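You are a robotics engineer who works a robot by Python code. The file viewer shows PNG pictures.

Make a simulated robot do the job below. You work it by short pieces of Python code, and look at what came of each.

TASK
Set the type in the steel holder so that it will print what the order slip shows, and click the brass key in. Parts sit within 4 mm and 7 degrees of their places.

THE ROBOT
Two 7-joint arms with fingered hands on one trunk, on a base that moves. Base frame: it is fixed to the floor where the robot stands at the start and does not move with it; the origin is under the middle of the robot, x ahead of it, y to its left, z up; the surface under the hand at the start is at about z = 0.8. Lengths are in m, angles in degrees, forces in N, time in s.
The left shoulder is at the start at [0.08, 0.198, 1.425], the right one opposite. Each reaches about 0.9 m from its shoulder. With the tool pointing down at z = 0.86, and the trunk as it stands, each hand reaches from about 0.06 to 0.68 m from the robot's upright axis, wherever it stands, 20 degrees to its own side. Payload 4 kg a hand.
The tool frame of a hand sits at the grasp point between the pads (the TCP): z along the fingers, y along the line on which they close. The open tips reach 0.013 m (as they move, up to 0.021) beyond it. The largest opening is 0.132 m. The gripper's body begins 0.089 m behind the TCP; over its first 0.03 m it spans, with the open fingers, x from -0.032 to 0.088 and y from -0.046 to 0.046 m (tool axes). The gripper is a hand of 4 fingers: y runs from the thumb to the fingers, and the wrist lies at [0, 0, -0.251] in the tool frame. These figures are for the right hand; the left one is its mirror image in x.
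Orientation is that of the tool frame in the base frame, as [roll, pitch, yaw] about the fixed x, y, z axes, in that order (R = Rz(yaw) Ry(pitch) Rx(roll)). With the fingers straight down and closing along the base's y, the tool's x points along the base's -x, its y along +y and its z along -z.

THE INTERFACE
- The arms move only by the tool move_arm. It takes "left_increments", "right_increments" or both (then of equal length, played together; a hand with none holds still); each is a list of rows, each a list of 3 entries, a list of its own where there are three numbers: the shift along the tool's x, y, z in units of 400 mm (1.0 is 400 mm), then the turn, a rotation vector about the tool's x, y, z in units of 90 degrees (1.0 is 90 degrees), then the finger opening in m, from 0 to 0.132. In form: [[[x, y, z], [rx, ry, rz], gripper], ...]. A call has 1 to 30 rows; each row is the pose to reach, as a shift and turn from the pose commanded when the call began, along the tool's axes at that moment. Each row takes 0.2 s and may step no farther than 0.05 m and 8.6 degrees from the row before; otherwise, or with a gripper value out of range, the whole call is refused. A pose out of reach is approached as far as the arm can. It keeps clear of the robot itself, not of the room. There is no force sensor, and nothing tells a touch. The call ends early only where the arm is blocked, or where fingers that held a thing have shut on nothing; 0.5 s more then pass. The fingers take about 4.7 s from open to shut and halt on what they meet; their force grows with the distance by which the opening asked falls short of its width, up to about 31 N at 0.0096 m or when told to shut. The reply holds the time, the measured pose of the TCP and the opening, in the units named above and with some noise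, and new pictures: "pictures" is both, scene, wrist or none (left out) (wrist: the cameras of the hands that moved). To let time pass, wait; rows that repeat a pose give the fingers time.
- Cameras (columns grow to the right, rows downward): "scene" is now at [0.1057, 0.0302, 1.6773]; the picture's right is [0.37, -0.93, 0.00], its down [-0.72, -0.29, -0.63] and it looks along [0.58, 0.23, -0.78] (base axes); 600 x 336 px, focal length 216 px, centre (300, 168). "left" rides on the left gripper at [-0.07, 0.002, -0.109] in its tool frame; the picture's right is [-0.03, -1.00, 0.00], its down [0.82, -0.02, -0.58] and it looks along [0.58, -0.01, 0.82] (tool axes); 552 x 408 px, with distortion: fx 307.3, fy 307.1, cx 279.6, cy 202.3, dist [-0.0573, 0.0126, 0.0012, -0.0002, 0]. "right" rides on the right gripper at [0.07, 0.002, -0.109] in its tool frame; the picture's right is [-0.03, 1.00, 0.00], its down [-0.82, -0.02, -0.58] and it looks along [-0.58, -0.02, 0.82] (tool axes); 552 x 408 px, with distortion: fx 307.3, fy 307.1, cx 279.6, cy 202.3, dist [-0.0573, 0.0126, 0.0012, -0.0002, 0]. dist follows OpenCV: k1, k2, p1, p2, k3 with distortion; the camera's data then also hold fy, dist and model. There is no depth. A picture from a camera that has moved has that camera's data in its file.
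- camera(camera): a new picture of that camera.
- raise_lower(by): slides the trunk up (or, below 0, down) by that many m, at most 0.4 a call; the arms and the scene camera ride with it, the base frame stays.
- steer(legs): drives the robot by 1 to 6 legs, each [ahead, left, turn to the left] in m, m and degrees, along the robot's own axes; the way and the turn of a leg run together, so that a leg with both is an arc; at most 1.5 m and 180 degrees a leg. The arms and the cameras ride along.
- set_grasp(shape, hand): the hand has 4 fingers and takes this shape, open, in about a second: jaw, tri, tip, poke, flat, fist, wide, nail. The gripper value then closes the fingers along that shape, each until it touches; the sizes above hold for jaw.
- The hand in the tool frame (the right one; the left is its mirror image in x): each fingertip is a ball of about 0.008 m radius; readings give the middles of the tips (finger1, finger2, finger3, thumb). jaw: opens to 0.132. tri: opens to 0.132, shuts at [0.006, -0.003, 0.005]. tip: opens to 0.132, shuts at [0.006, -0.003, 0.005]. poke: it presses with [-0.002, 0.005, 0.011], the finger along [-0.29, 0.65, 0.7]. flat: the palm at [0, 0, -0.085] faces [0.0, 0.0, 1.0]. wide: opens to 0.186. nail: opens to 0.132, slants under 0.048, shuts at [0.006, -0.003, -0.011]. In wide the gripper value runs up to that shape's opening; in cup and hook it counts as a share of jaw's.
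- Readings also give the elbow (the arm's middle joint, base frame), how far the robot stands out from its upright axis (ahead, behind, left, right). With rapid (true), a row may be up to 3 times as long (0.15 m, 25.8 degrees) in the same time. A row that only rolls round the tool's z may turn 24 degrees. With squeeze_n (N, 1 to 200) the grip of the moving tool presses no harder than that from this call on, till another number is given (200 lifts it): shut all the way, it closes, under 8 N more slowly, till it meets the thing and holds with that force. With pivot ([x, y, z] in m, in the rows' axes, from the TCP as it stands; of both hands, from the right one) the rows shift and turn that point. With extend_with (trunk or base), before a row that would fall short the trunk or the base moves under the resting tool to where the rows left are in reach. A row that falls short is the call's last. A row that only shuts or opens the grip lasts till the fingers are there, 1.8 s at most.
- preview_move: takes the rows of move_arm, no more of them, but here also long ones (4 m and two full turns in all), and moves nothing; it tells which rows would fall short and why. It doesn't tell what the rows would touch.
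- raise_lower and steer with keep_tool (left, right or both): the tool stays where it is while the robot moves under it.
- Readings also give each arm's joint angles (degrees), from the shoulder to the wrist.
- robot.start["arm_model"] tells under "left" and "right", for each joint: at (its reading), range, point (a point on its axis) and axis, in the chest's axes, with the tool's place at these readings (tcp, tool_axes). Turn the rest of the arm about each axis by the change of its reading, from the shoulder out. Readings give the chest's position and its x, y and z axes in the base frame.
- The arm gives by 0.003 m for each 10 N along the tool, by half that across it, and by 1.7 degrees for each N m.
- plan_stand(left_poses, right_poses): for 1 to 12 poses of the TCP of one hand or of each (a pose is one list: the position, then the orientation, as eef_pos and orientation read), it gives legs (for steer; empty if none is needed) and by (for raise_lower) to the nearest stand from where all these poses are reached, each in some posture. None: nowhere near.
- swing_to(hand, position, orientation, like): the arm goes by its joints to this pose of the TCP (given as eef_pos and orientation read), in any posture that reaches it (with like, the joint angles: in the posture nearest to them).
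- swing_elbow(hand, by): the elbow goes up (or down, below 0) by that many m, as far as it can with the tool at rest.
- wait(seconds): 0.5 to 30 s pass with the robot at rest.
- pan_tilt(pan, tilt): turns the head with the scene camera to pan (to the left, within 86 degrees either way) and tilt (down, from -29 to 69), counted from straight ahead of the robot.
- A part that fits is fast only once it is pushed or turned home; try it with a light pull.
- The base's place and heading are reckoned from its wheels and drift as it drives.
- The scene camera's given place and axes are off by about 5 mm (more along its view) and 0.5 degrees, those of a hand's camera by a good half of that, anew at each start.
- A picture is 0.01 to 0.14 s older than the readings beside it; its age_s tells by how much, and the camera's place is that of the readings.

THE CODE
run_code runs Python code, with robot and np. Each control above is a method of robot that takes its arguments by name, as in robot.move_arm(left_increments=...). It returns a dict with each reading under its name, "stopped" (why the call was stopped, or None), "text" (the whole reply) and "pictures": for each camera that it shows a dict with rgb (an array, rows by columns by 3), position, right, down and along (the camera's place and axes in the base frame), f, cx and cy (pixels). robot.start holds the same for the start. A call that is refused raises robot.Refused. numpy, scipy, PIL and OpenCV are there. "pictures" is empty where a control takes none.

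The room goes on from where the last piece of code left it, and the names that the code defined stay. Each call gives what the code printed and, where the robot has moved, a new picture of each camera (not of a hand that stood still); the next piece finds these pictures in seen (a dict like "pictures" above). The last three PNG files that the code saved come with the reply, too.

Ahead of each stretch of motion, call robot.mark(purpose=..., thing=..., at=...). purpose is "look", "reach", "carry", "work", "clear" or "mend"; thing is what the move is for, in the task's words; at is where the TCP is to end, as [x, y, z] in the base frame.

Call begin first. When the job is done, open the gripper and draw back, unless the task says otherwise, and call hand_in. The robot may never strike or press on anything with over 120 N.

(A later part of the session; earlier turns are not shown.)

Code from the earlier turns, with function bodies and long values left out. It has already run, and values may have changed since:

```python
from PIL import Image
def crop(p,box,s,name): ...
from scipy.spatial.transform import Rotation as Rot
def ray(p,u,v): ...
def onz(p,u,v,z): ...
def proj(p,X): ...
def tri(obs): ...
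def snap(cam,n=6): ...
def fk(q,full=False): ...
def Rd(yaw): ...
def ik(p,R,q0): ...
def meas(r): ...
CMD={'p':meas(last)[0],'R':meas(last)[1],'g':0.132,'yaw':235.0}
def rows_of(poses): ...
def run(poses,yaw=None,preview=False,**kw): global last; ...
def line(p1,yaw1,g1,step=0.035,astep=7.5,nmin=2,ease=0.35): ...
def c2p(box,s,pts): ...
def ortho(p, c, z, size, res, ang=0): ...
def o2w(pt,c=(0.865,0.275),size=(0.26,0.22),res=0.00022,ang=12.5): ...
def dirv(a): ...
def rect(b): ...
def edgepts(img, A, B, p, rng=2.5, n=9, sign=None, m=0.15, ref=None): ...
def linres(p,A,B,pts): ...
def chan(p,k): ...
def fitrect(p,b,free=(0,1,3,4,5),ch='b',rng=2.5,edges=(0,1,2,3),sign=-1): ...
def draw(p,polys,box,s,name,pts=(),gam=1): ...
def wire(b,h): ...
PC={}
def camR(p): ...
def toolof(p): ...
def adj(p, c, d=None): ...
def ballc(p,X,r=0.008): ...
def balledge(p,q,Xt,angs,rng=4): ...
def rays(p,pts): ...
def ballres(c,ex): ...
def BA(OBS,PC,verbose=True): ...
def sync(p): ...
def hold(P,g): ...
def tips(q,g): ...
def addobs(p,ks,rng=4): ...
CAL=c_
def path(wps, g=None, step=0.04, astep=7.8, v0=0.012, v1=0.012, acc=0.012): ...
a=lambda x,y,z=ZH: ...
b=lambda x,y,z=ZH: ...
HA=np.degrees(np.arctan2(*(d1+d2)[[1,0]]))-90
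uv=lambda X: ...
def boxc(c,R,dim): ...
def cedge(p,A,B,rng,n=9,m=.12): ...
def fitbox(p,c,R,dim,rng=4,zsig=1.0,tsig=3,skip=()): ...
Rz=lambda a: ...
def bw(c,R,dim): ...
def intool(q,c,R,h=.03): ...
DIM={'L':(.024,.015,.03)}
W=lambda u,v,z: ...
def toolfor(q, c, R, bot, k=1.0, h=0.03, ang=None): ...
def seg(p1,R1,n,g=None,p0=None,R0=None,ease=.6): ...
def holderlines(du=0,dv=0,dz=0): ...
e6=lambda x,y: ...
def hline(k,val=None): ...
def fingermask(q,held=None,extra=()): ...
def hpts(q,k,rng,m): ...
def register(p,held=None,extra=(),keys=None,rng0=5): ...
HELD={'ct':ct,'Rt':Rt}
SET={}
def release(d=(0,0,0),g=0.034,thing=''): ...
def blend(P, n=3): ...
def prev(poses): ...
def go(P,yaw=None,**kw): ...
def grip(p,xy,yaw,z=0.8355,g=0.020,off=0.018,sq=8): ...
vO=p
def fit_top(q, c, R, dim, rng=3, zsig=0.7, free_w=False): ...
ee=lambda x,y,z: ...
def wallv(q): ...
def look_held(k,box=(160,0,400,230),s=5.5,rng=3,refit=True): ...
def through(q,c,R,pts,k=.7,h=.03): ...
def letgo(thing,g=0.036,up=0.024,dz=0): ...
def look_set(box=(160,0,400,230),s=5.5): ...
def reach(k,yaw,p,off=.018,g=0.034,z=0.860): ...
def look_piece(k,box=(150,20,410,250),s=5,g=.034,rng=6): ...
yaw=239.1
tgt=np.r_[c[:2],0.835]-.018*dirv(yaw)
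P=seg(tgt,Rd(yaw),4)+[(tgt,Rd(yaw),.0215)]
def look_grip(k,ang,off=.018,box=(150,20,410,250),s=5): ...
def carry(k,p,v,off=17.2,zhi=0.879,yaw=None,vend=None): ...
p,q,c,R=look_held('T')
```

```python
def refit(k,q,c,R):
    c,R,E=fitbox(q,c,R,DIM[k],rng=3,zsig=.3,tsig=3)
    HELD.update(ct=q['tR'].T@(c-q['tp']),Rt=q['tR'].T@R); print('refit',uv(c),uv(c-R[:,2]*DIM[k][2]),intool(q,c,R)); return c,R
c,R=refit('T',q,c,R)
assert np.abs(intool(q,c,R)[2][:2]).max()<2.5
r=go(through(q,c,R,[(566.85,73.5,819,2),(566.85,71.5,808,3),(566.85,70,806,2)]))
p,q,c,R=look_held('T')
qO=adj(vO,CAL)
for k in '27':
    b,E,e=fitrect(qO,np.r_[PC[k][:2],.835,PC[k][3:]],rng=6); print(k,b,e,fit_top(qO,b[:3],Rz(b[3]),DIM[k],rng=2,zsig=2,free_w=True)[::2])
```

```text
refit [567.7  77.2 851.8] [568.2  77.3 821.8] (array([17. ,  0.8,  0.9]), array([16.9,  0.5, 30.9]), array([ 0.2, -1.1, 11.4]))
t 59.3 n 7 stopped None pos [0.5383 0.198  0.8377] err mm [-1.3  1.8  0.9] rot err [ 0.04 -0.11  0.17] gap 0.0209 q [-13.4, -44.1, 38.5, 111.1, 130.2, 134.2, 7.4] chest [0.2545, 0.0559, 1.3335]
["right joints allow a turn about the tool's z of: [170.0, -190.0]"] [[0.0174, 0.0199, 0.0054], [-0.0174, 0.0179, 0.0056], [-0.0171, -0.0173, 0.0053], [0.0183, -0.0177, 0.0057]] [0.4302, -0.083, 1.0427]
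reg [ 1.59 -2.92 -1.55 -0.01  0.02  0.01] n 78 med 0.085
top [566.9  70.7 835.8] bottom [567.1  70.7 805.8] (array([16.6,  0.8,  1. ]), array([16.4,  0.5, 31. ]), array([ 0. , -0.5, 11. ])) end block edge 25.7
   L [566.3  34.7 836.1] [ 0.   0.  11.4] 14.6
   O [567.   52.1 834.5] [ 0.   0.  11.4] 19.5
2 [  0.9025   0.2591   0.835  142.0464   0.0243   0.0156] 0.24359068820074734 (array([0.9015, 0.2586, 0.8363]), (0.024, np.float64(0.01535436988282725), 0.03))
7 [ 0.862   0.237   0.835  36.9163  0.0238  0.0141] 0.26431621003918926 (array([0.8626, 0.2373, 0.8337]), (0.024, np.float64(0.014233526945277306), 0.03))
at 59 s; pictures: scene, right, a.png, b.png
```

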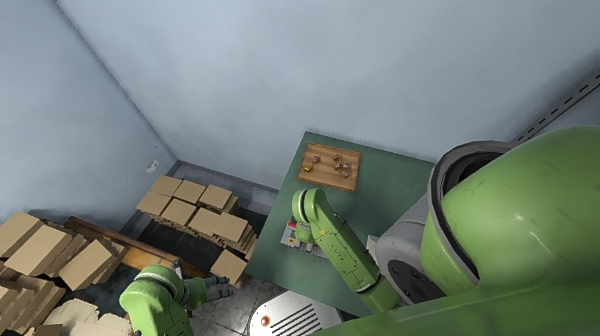

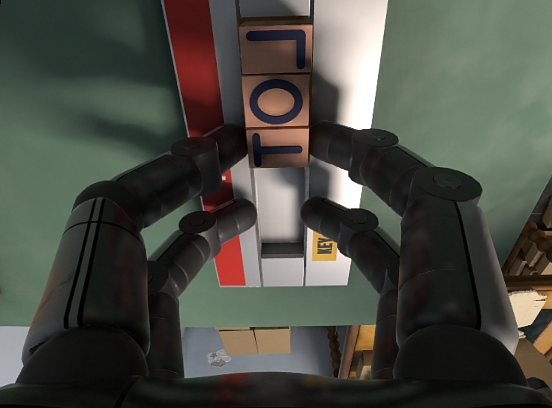

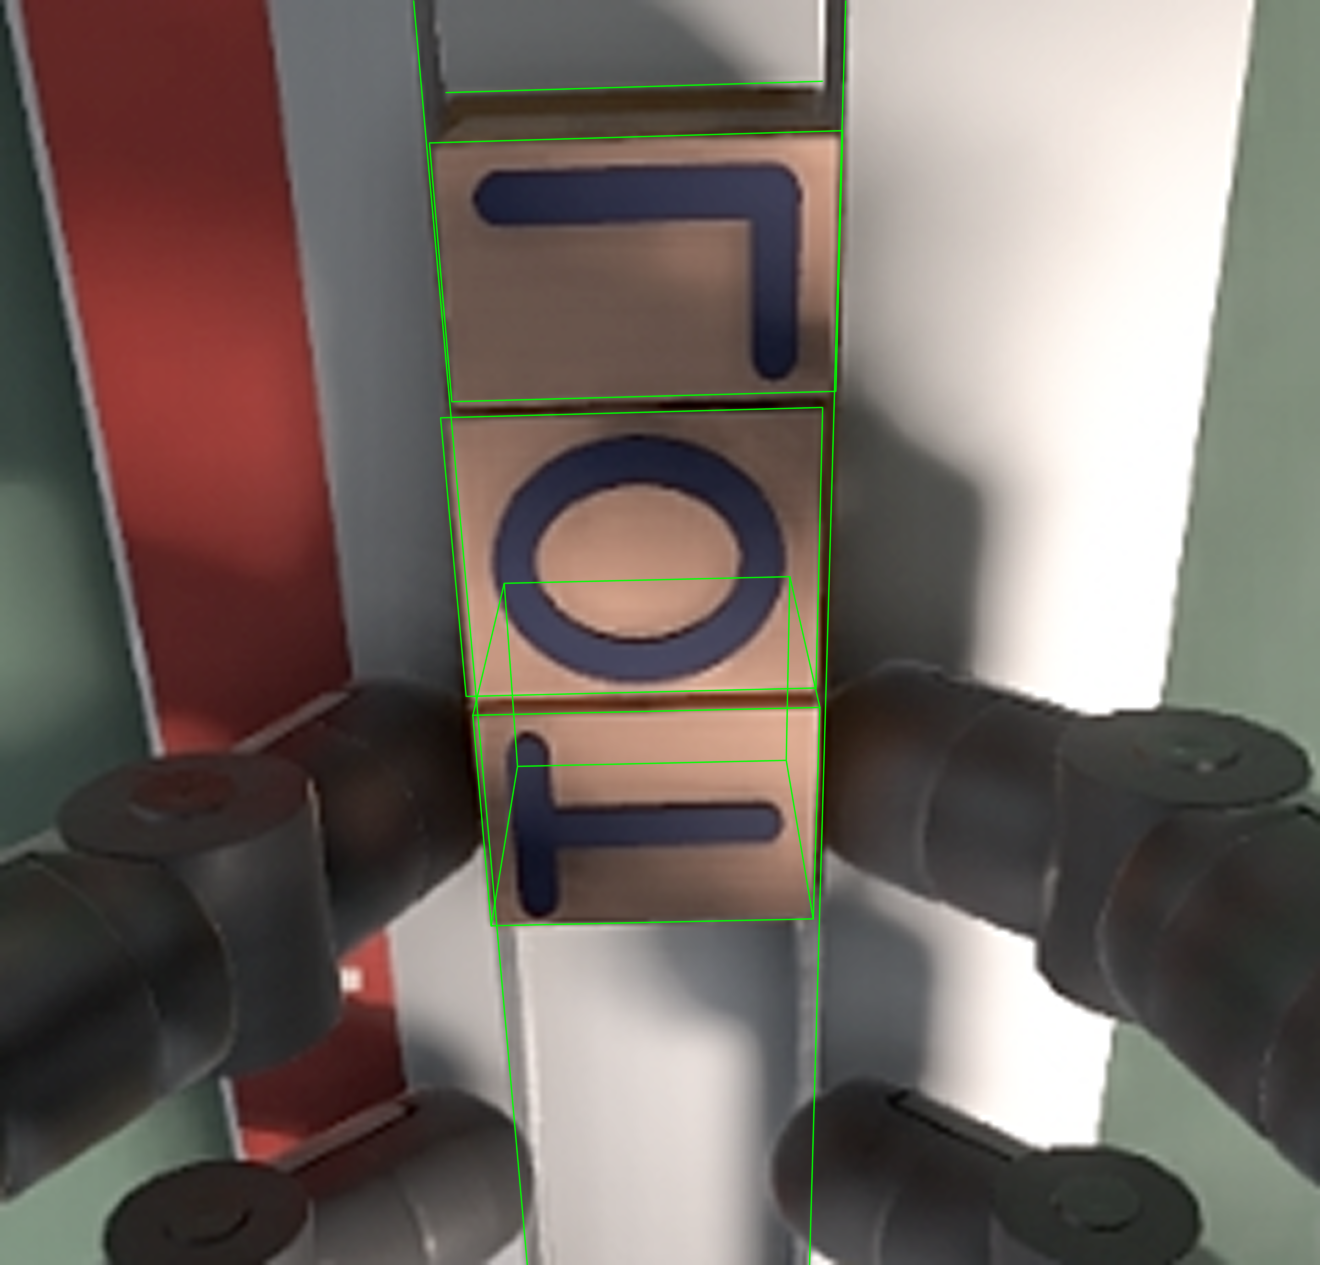

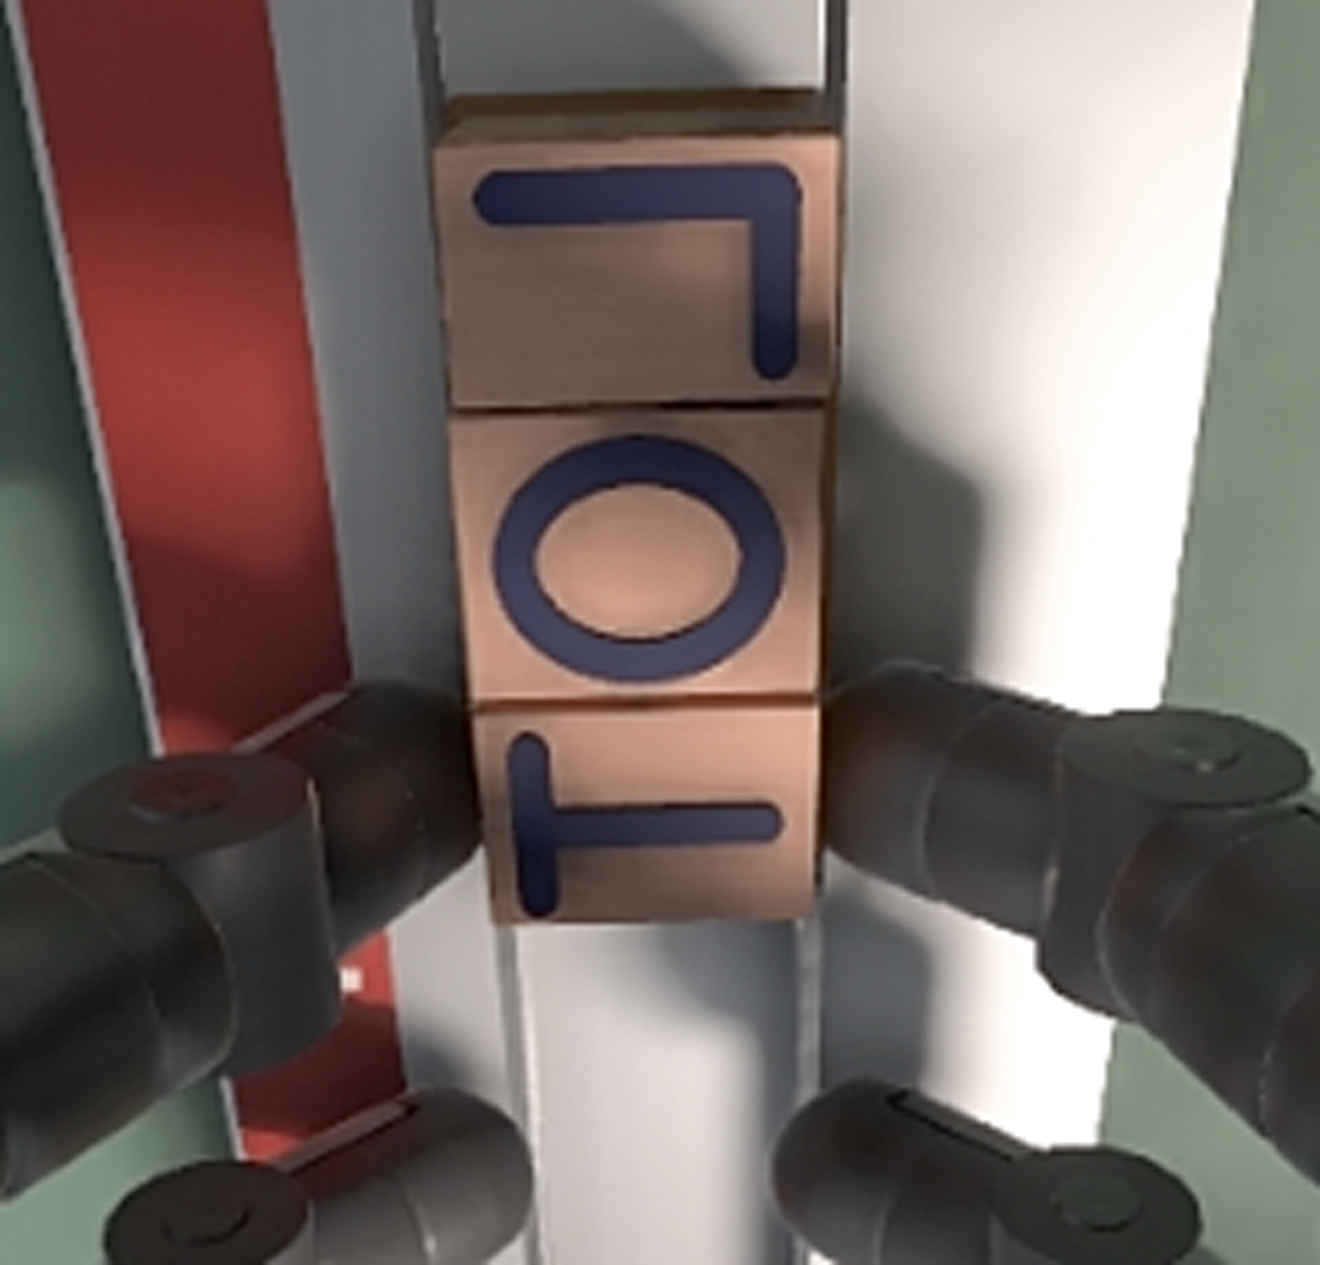

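```python
SET['T']=(W(566.9,70.5,836),Rz(HA))
def Rl(yaw,t): return Rd(yaw)@Rot.from_euler('y',t,degrees=True).as_matrix()
FAR=np.array([-.018,0,.005]); TH=22
PC['2'][:2]=(0.9017,0.2588); PC['2'][3]=141; PC['7'][:2]=(0.862,0.237)
Rp=Rl(HA+270,TH); Rg=Rl(411,TH)
t1=prev([(W(567,95,860)-Rp@FAR,Rp,.0215),(W(567,87,832)-Rp@FAR,Rp,.0215)]); print(t1)
t2=prev([(np.r_[PC['2'][:2],.855]-Rg@FAR,Rg,.0215),(np.r_[PC['2'][:2],.83]-Rg@FAR,Rg,.0215)]); print(t2)
assert 'every' in t1 and 'every' in t2
r=letgo('type T',g=0.034)
p,q=look_set(); Image.open('a.png').save('b.png')
sync(p); p0=CMD['p']; y0=CMD['yaw']; tgt=np.r_[PC['2'][:2],.856]-Rg@FAR
mid=lambda s:(*(p0+(tgt-p0)*s)[:2],0.866+.008*s,y0+(411-y0)*s)
P=path([mid(.2),mid(.8),(*tgt,411)],v0=.01,v1=.008,acc=.01); n=len(P)
sm=lambda t:(lambda x:3*x*x-2*x**3)(np.clip(t,0,1))
P=blend([(a_,R_@Rot.from_euler('y',TH*sm(((i+1)/n-.2)/.75),degrees=True).as_matrix(),g_) for i,(a_,R_,g_) in enumerate(P)],4)
robot.mark(purpose="reach",thing="type 2",at=[float(x) for x in tgt-[0,0,.026]])
r=go(P,411)
p,q,c,R=look_piece('2',box=(150,70,410,300))
```

```text
every row is in reach
every row is in reach
t 61.4 n 5 stopped None pos [0.5389 0.197  0.8615] err mm [-0.8  0.5  0.8] rot err [ 0.07 -0.06  0.1 ] gap 0.0331 q [-13.3, -46.6, 43.5, 111.9, 125.9, 140.1, 3.1] chest [0.2545, 0.0558, 1.3335]
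["right joints allow a turn about the tool's z of: [180.0, -180.0]"] [[0.0175, 0.0251, 0.0046], [-0.0183, 0.0249, 0.0052], [-0.0176, -0.0256, 0.0048], [0.0178, -0.0252, 0.0046]] [0.4271, -0.0796, 1.0498]
reg [ 1.48 -2.31 -0.95 -0.    0.01  0.02] n 89 med 0.085
[567.8  86.2 860.8]
t 66.4 n 20 stopped None pos [0.91   0.2724 0.8644] err mm [-1.   2.1 -3. ] rot err [-0.21  0.53  0.11] gap 0.033 q [29.0, -5.6, 50.5, 56.4, 159.4, 98.1, -144.7] chest [0.2566, 0.0559, 1.3357]
["right joints allow a turn about the tool's z of: [320.0, -30.0]"] [[0.0175, 0.0251, 0.0046], [-0.0183, 0.0249, 0.0052], [-0.0176, -0.0256, 0.0048], [0.0178, -0.0252, 0.0046]] [0.5771, 0.0602, 1.0746]
2 [0.9002 0.2575 0.8322] (array([-30.1,   0.9,  22.6]), array([-41.2,   1. ,  50.5]), array([  0. ,   0. , 142.2])) (0.024, np.float64(0.0165221628889956), 0.03) tcp [0.912  0.2733 0.8644]
at 66 s; pictures: scene, right, b.png, a.png
```

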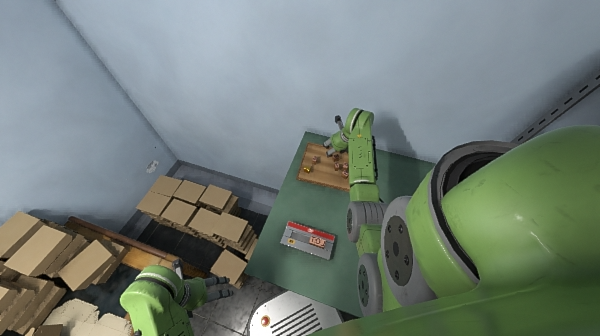

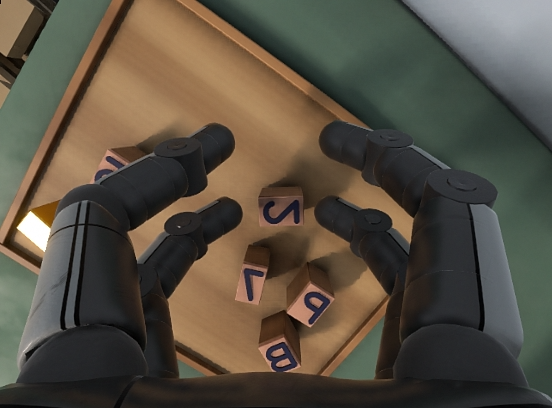

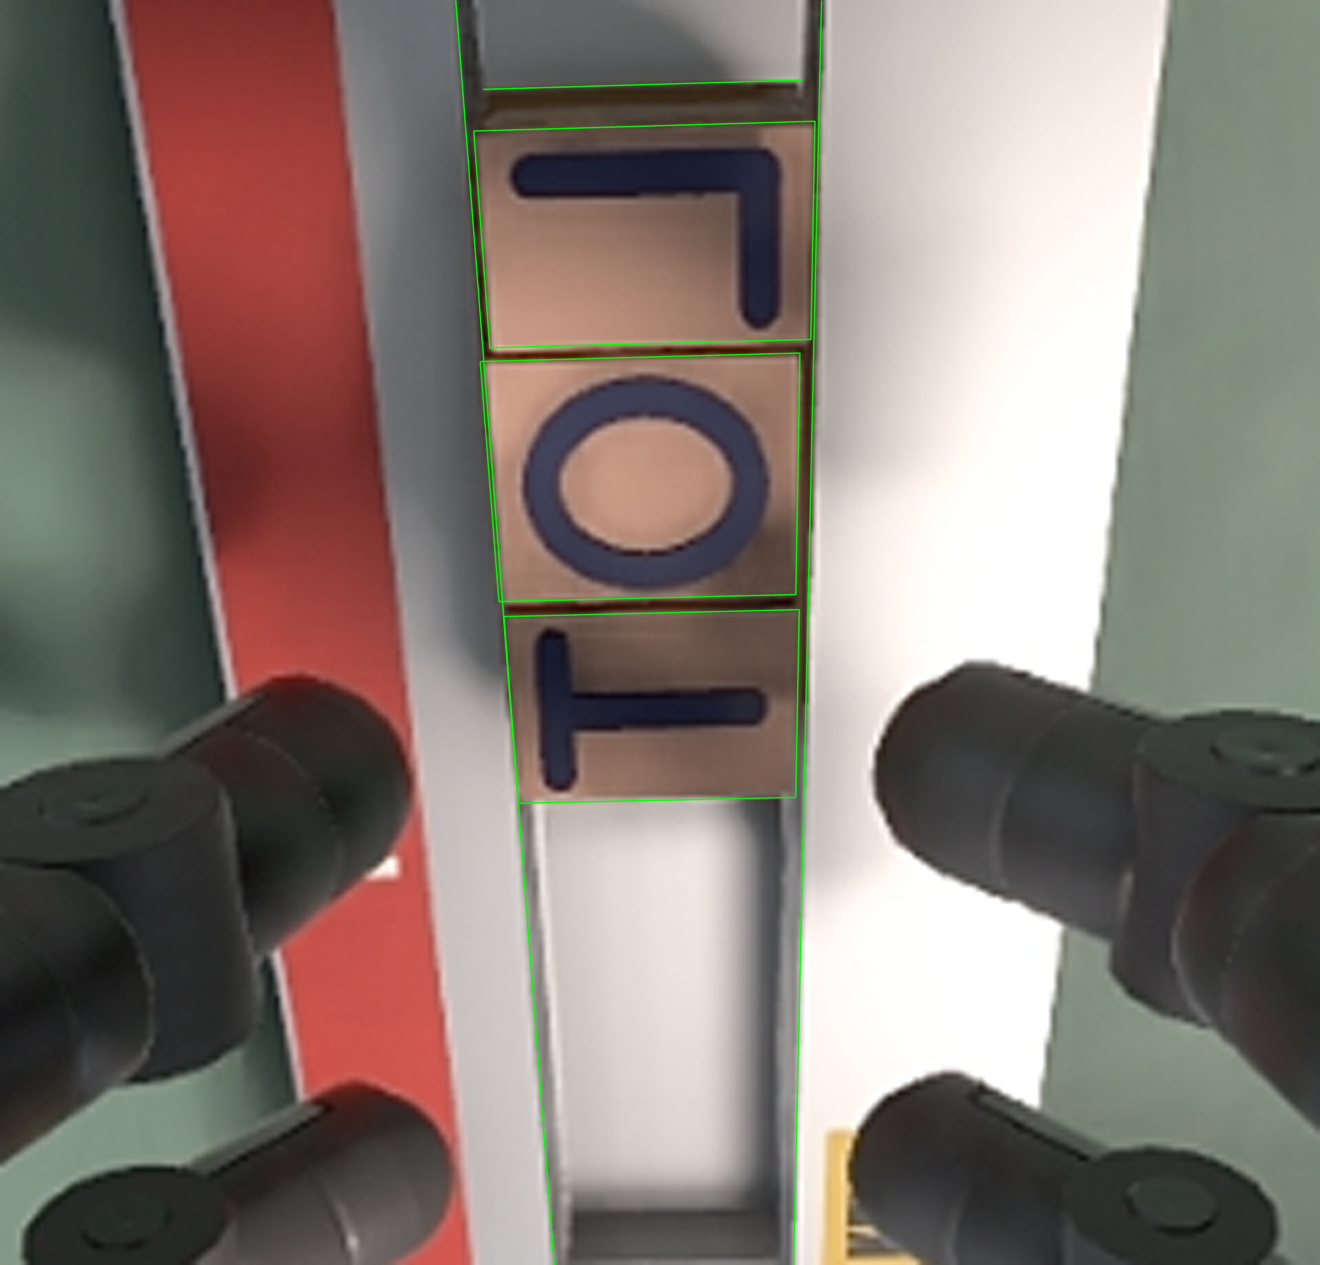

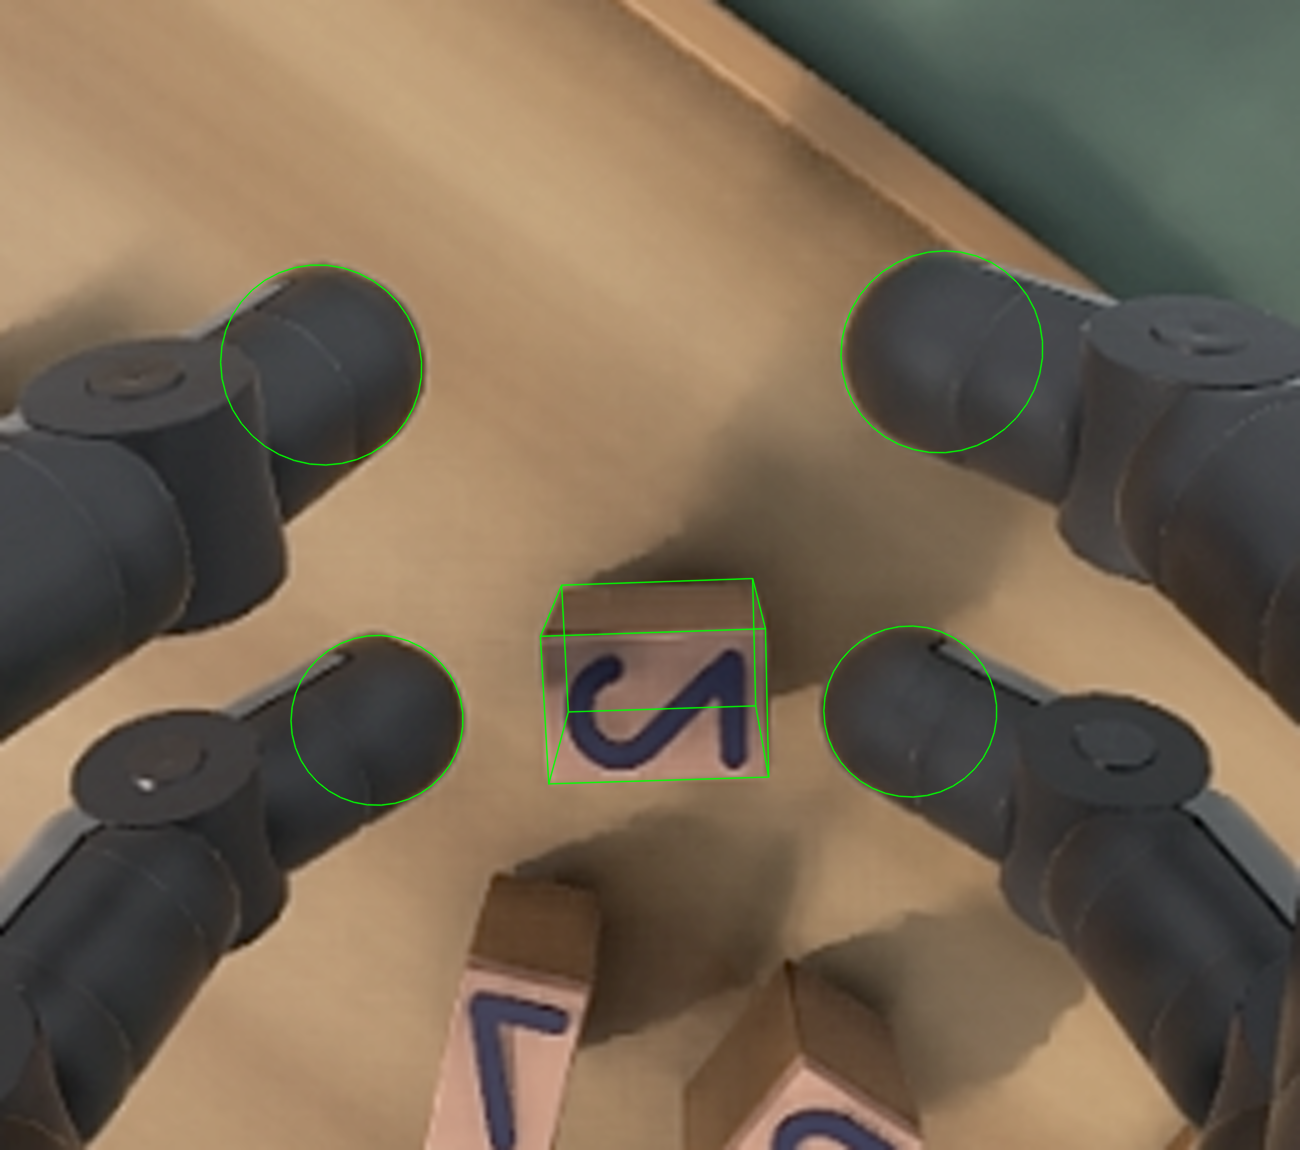

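```python
v2h=p; DIM['2']=(.024,.0156,.03)
sync(p); yaw=411.7; Rg=Rl(yaw,TH); tgt=np.array([0.9003,0.2577,0.8287])-Rg@FAR
r=go(seg(tgt,Rg,4)+[(tgt,Rg,.0215)],yaw,squeeze_n=5)
def look_grip(k,ang,ct0=(.0175,0,.0015),box=(150,20,410,250),s=5):
    p=snap('right'); q=adj(p,CAL)
    c,R,_=fit_top(q,q['tp']+q['tR']@np.array(ct0),Rz(ang),DIM[k],rng=3.5)
    c,R,E=fitbox(q,c,R,DIM[k],rng=2.5,zsig=.3,tsig=1.5)
    HELD.update(ct=q['tR'].T@(c-q['tp']),Rt=q['tR'].T@R); print(c,intool(q,c,R),q['tp'])
    draw(q,bw(c,R,DIM[k]),box,s,'a.png',pts=np.concatenate(list(E.values())),gam=.75)
    return p,q,c,R
p,q,c,R=look_grip('2',141.7,ct0=FAR+Rg.T@[0,0,.004],box=(180,120,380,290),s=6.5)
```

```text
t 68.5 n 5 stopped None pos [0.9072 0.2692 0.8411] err mm [-2.3 -0.1  1. ] rot err [ 0.12  0.15 -0.13] gap 0.0212 q [29.5, -5.9, 47.8, 56.2, 161.8, 93.6, -144.4] chest [0.2565, 0.0558, 1.3357]
["right joints allow a turn about the tool's z of: [310.0, -30.0]"] [[0.0187, 0.0179, 0.0051], [-0.0182, 0.0187, 0.0047], [-0.0177, -0.0184, 0.0053], [0.0186, -0.0169, 0.0043]] [0.5742, 0.0592, 1.0647]
[0.9001 0.2576 0.8347] (array([-15.6,  -0.2,   0.5]), array([-26.9,   0. ,  28.2]), array([  0.3,   0.3, 142.3])) [0.9091 0.2687 0.8409]
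at 69 s; pictures: scene, right, a.png
```

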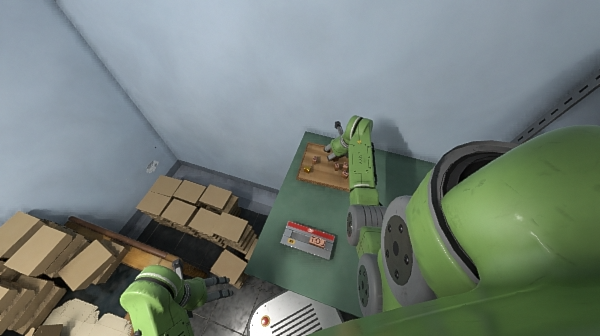

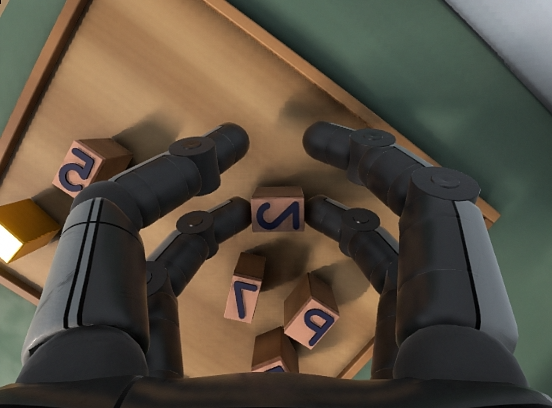

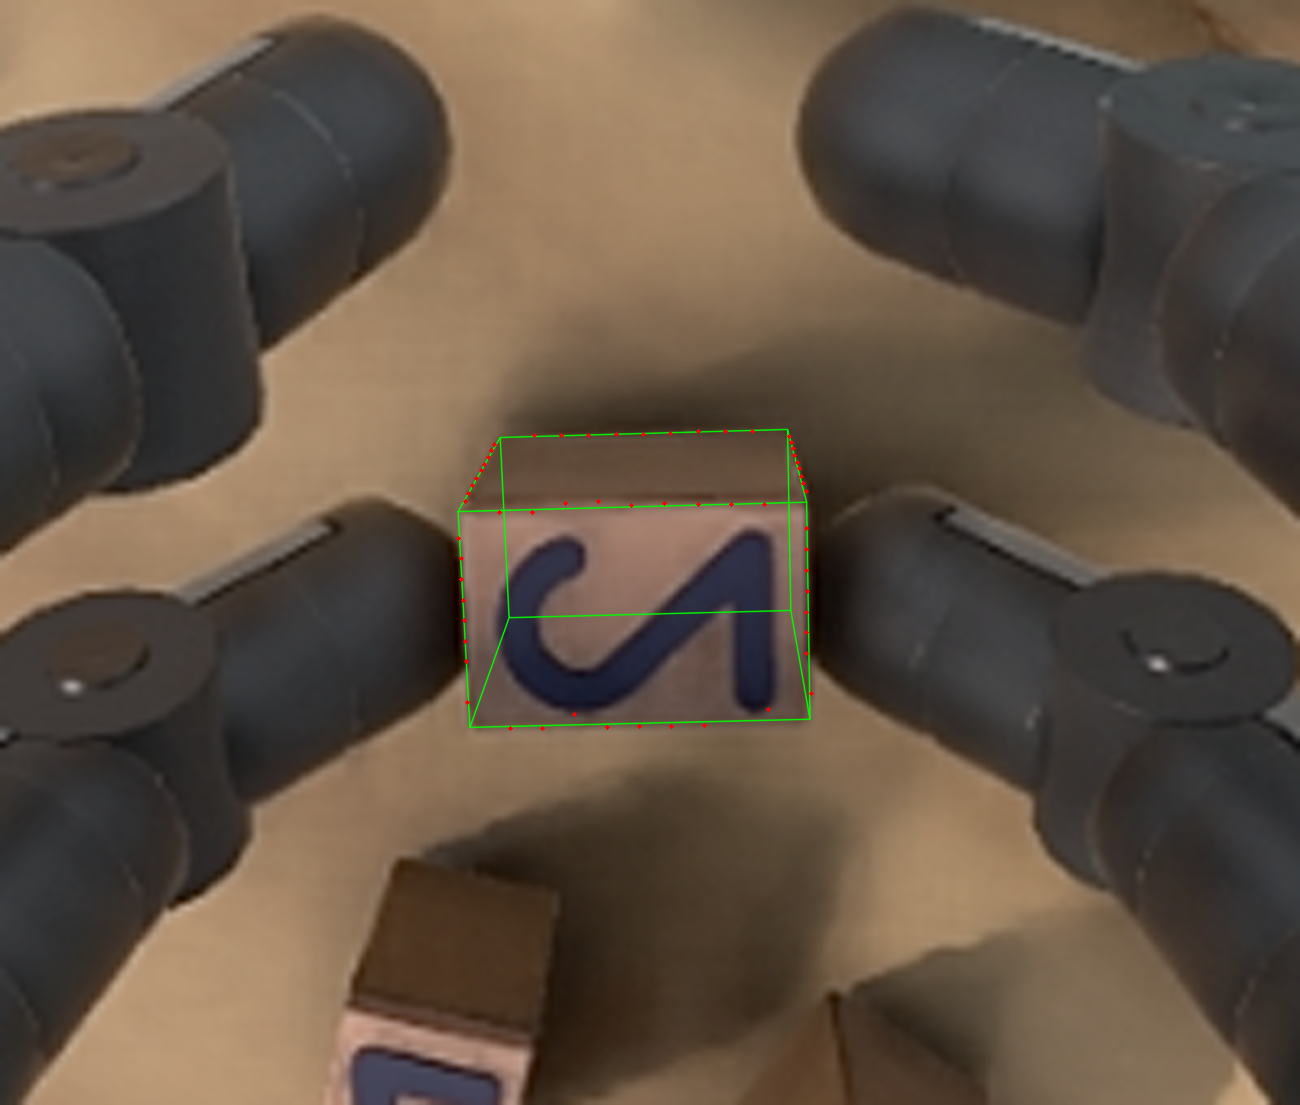

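```python
sync(p); tp0=CMD['p'].copy(); y0=CMD['yaw']; yaw=HA+270-.5; ct=HELD['ct']
tgt=W(567,87.3+7+4,856); c0=c.copy()
CMD['p']=c0
mid=lambda s,z:(*(c0+(tgt-c0)*s)[:2],z,y0+(yaw-y0)*min(1,s/.95))
P=path([(c0[0],c0[1],.868,y0),mid(.05,.879),mid(.4,.877),mid(.65,.866),mid(.9,.864),(*tgt,yaw)],v0=.008,v1=.006,acc=.009)
CMD['p']=tp0
Ry=Rot.from_euler('y',TH,degrees=True).as_matrix()
P=[(a_-R_@Ry@ct,R_@Ry,g_) for a_,R_,g_ in P]
robot.mark(purpose="carry",thing="type 2",at=[float(x) for x in W(566.85,87.3,836)-P[-1][1]@ct])
r=go(P,yaw)
p,q,c,R=look_held('2',box=(150,30,410,290),s=5); c,R=refit('2',q,c,R)
```

```text
t 73.6 n 22 stopped None pos [0.5369 0.1928 0.8611] err mm [-2.4 -0.3 -1.2] rot err [ 0.09 -0.46  0.12] gap 0.0211 q [-23.8, -51.0, 76.5, 70.4, 102.5, 157.1, -2.6] chest [0.2542, 0.0556, 1.3408]
["right joints allow a turn about the tool's z of: [180.0, -180.0]"] [[0.0176, 0.019, 0.0052], [-0.0182, 0.0187, 0.0047], [-0.0177, -0.0184, 0.0053], [0.0183, -0.0185, 0.0046]] [0.4556, -0.0174, 1.0967]
reg [ 1.22 -0.51 -1.35 -0.04  0.59 -0.09] n 150 med 0.13
top [566.   96.6 853.9] bottom [565.7  96.7 823.9] (array([-15.4,  -0.3,   0.7]), array([-26.8,  -0.1,  28.4]), array([ 0.2,  0.6, 10.6])) end block edge 25.0
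   L [566.5  35.  835.1] [ 0.   0.  11.1] 14.6
   O [567.3  52.  834.4] [ 0.  0. 12.] 19.5
   T [567.   70.9 835.1] [ 0.   0.  11.1] 16.6
refit [566.   96.5 854. ] [565.9  97.8 824. ] (array([-15.3,  -0.3,   0.6]), array([-27.8,  -0.2,  27.9]), array([ 2.5,  0.2, 11.1]))
at 74 s; pictures: scene, right, a.png, b.png
```

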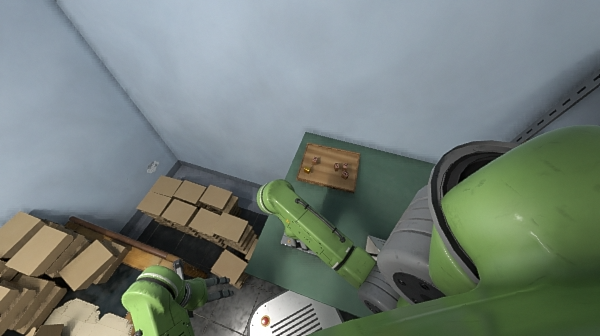

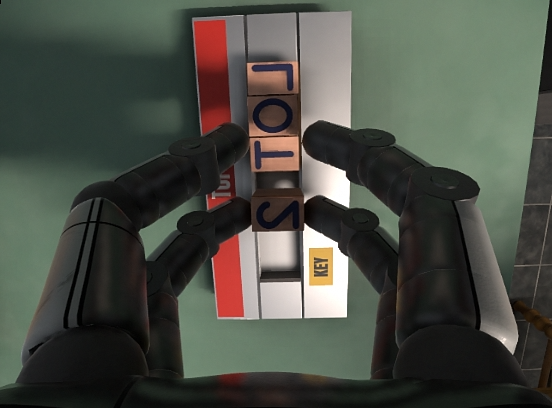

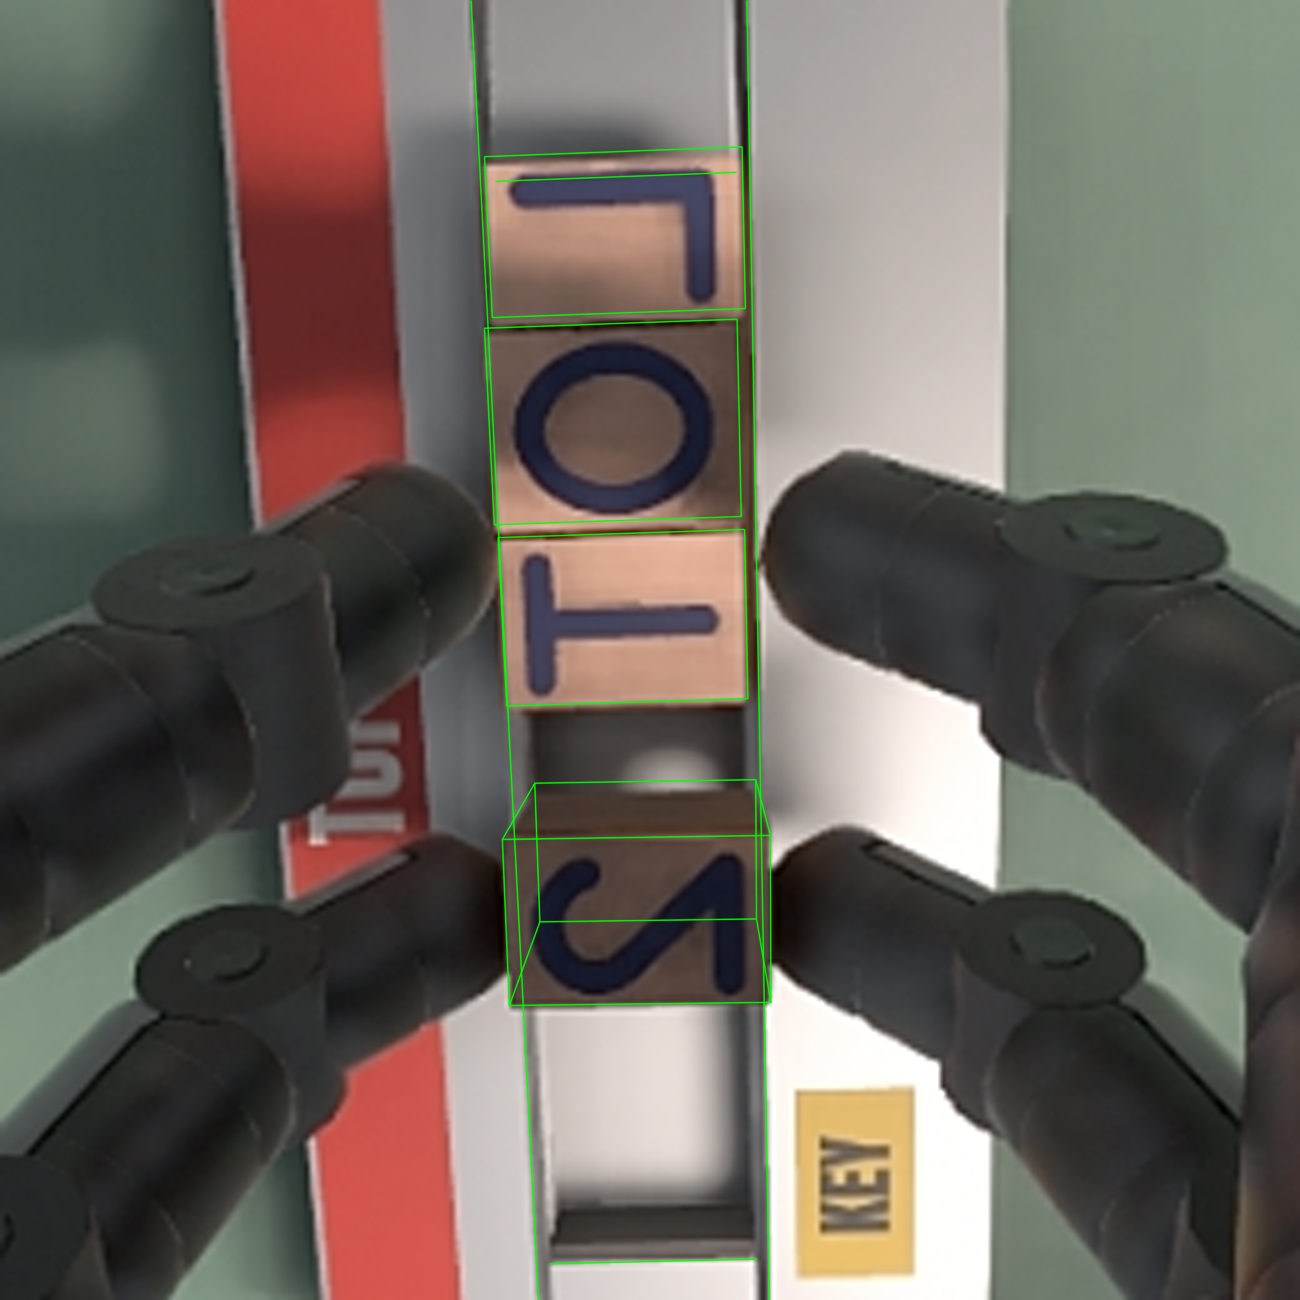

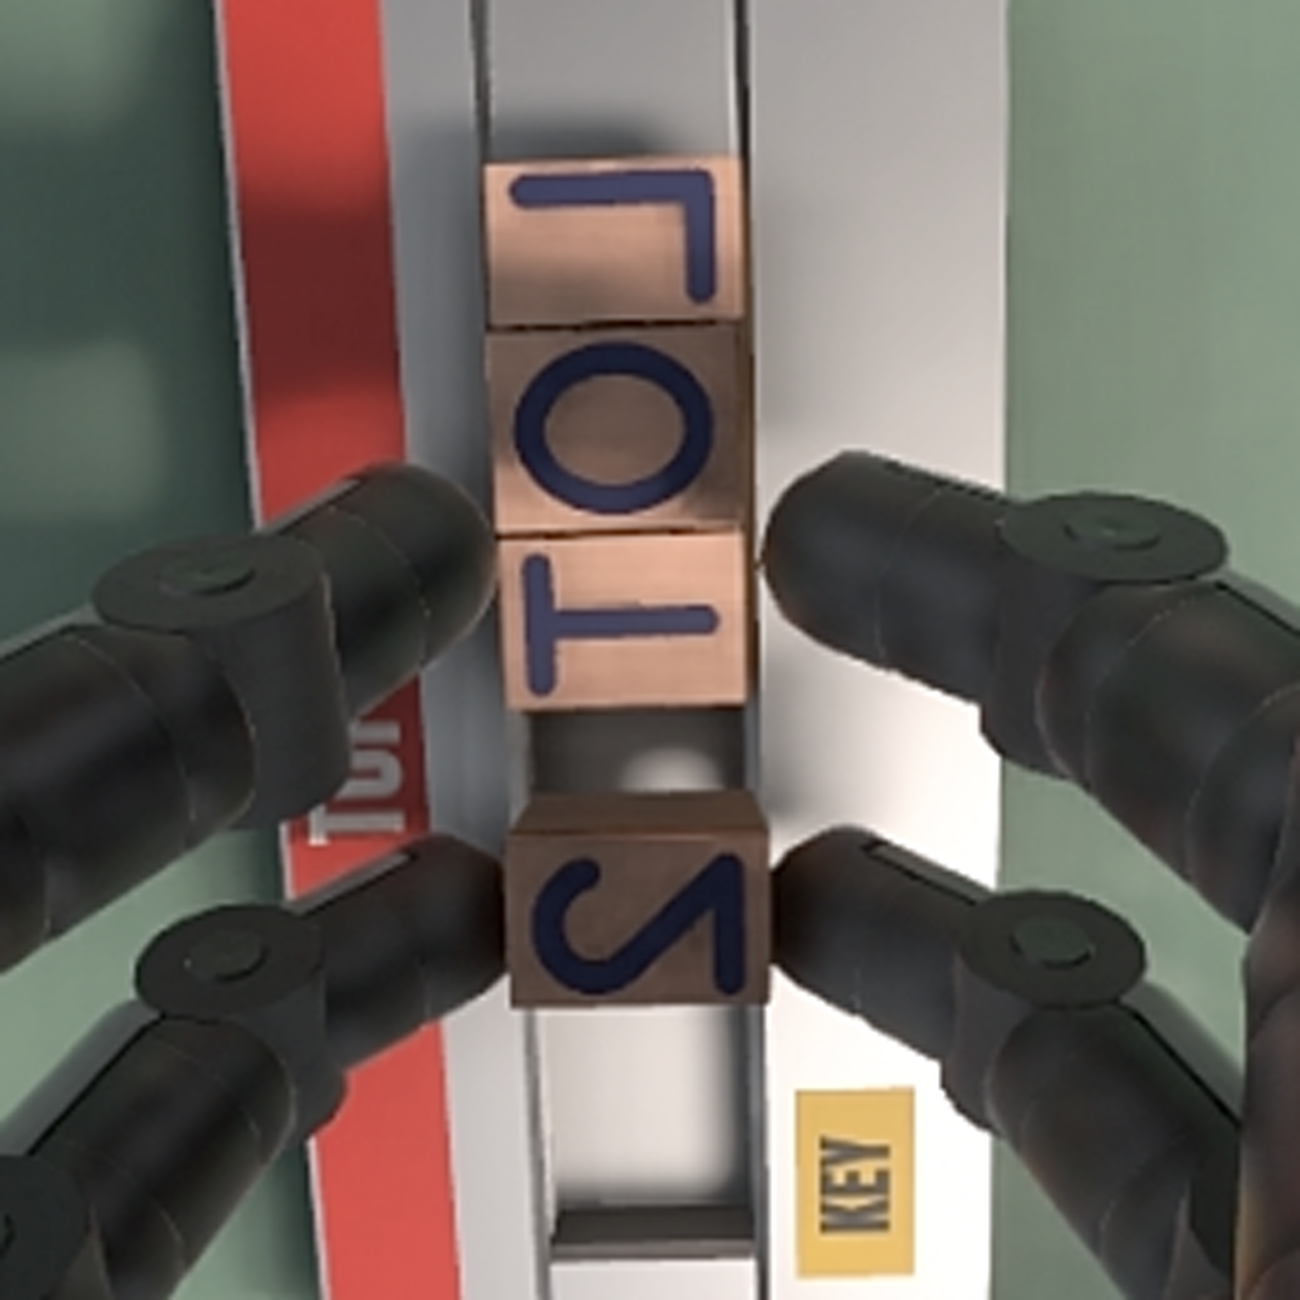

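```python
SET['L']=(W(566.4,34.7,836),Rz(HA)); SET['O']=(W(567.1,52,836),Rz(HA)); SET['T']=(W(566.9,70.7,836),Rz(HA)); DIM['O']=(.024,.019,.03)
r=go(through(q,c,R,[(566.85,92,819.5,3),(566.85,89,808,3),(566.85,87.2,806,2)]))
p,q,c,R=look_held('2',box=(150,30,410,290),s=5)
```

```text
t 75.6 n 8 stopped None pos [0.5395 0.1853 0.8461] err mm [-1.8  3.   3.4] rot err [ 0.52 -0.42  0.29] gap 0.0218 q [-23.4, -49.1, 72.5, 70.8, 103.6, 155.0, -1.3] chest [0.2542, 0.0558, 1.3398]
["right joints allow a turn about the tool's z of: [180.0, -180.0]"] [[0.0176, 0.019, 0.0052], [-0.0177, 0.0194, 0.0048], [-0.0177, -0.0184, 0.0053], [0.0183, -0.0185, 0.0046]] [0.4586, -0.0173, 1.0915]
reg [ 1.14 -1.52 -2.53 -0.06  0.71 -0.19] n 154 med 0.155
top [567.1  89.3 838.9] bottom [567.   90.  808.9] (array([-15.6,  -0.4,  -0.1]), array([-28. ,  -0.3,  27.2]), array([ 1.3,  0.3, 10.9])) end block edge 25.2
   L [566.6  35.  834.9] [ 0.   0.  11.2] 14.5
   O [567.3  52.3 834.9] [ 0.   0.  11.1] 20.3
   T [567.1  70.8 834.5] [ 0.   0.  10.8] 16.8
at 76 s; pictures: scene, right, a.png, b.png
```

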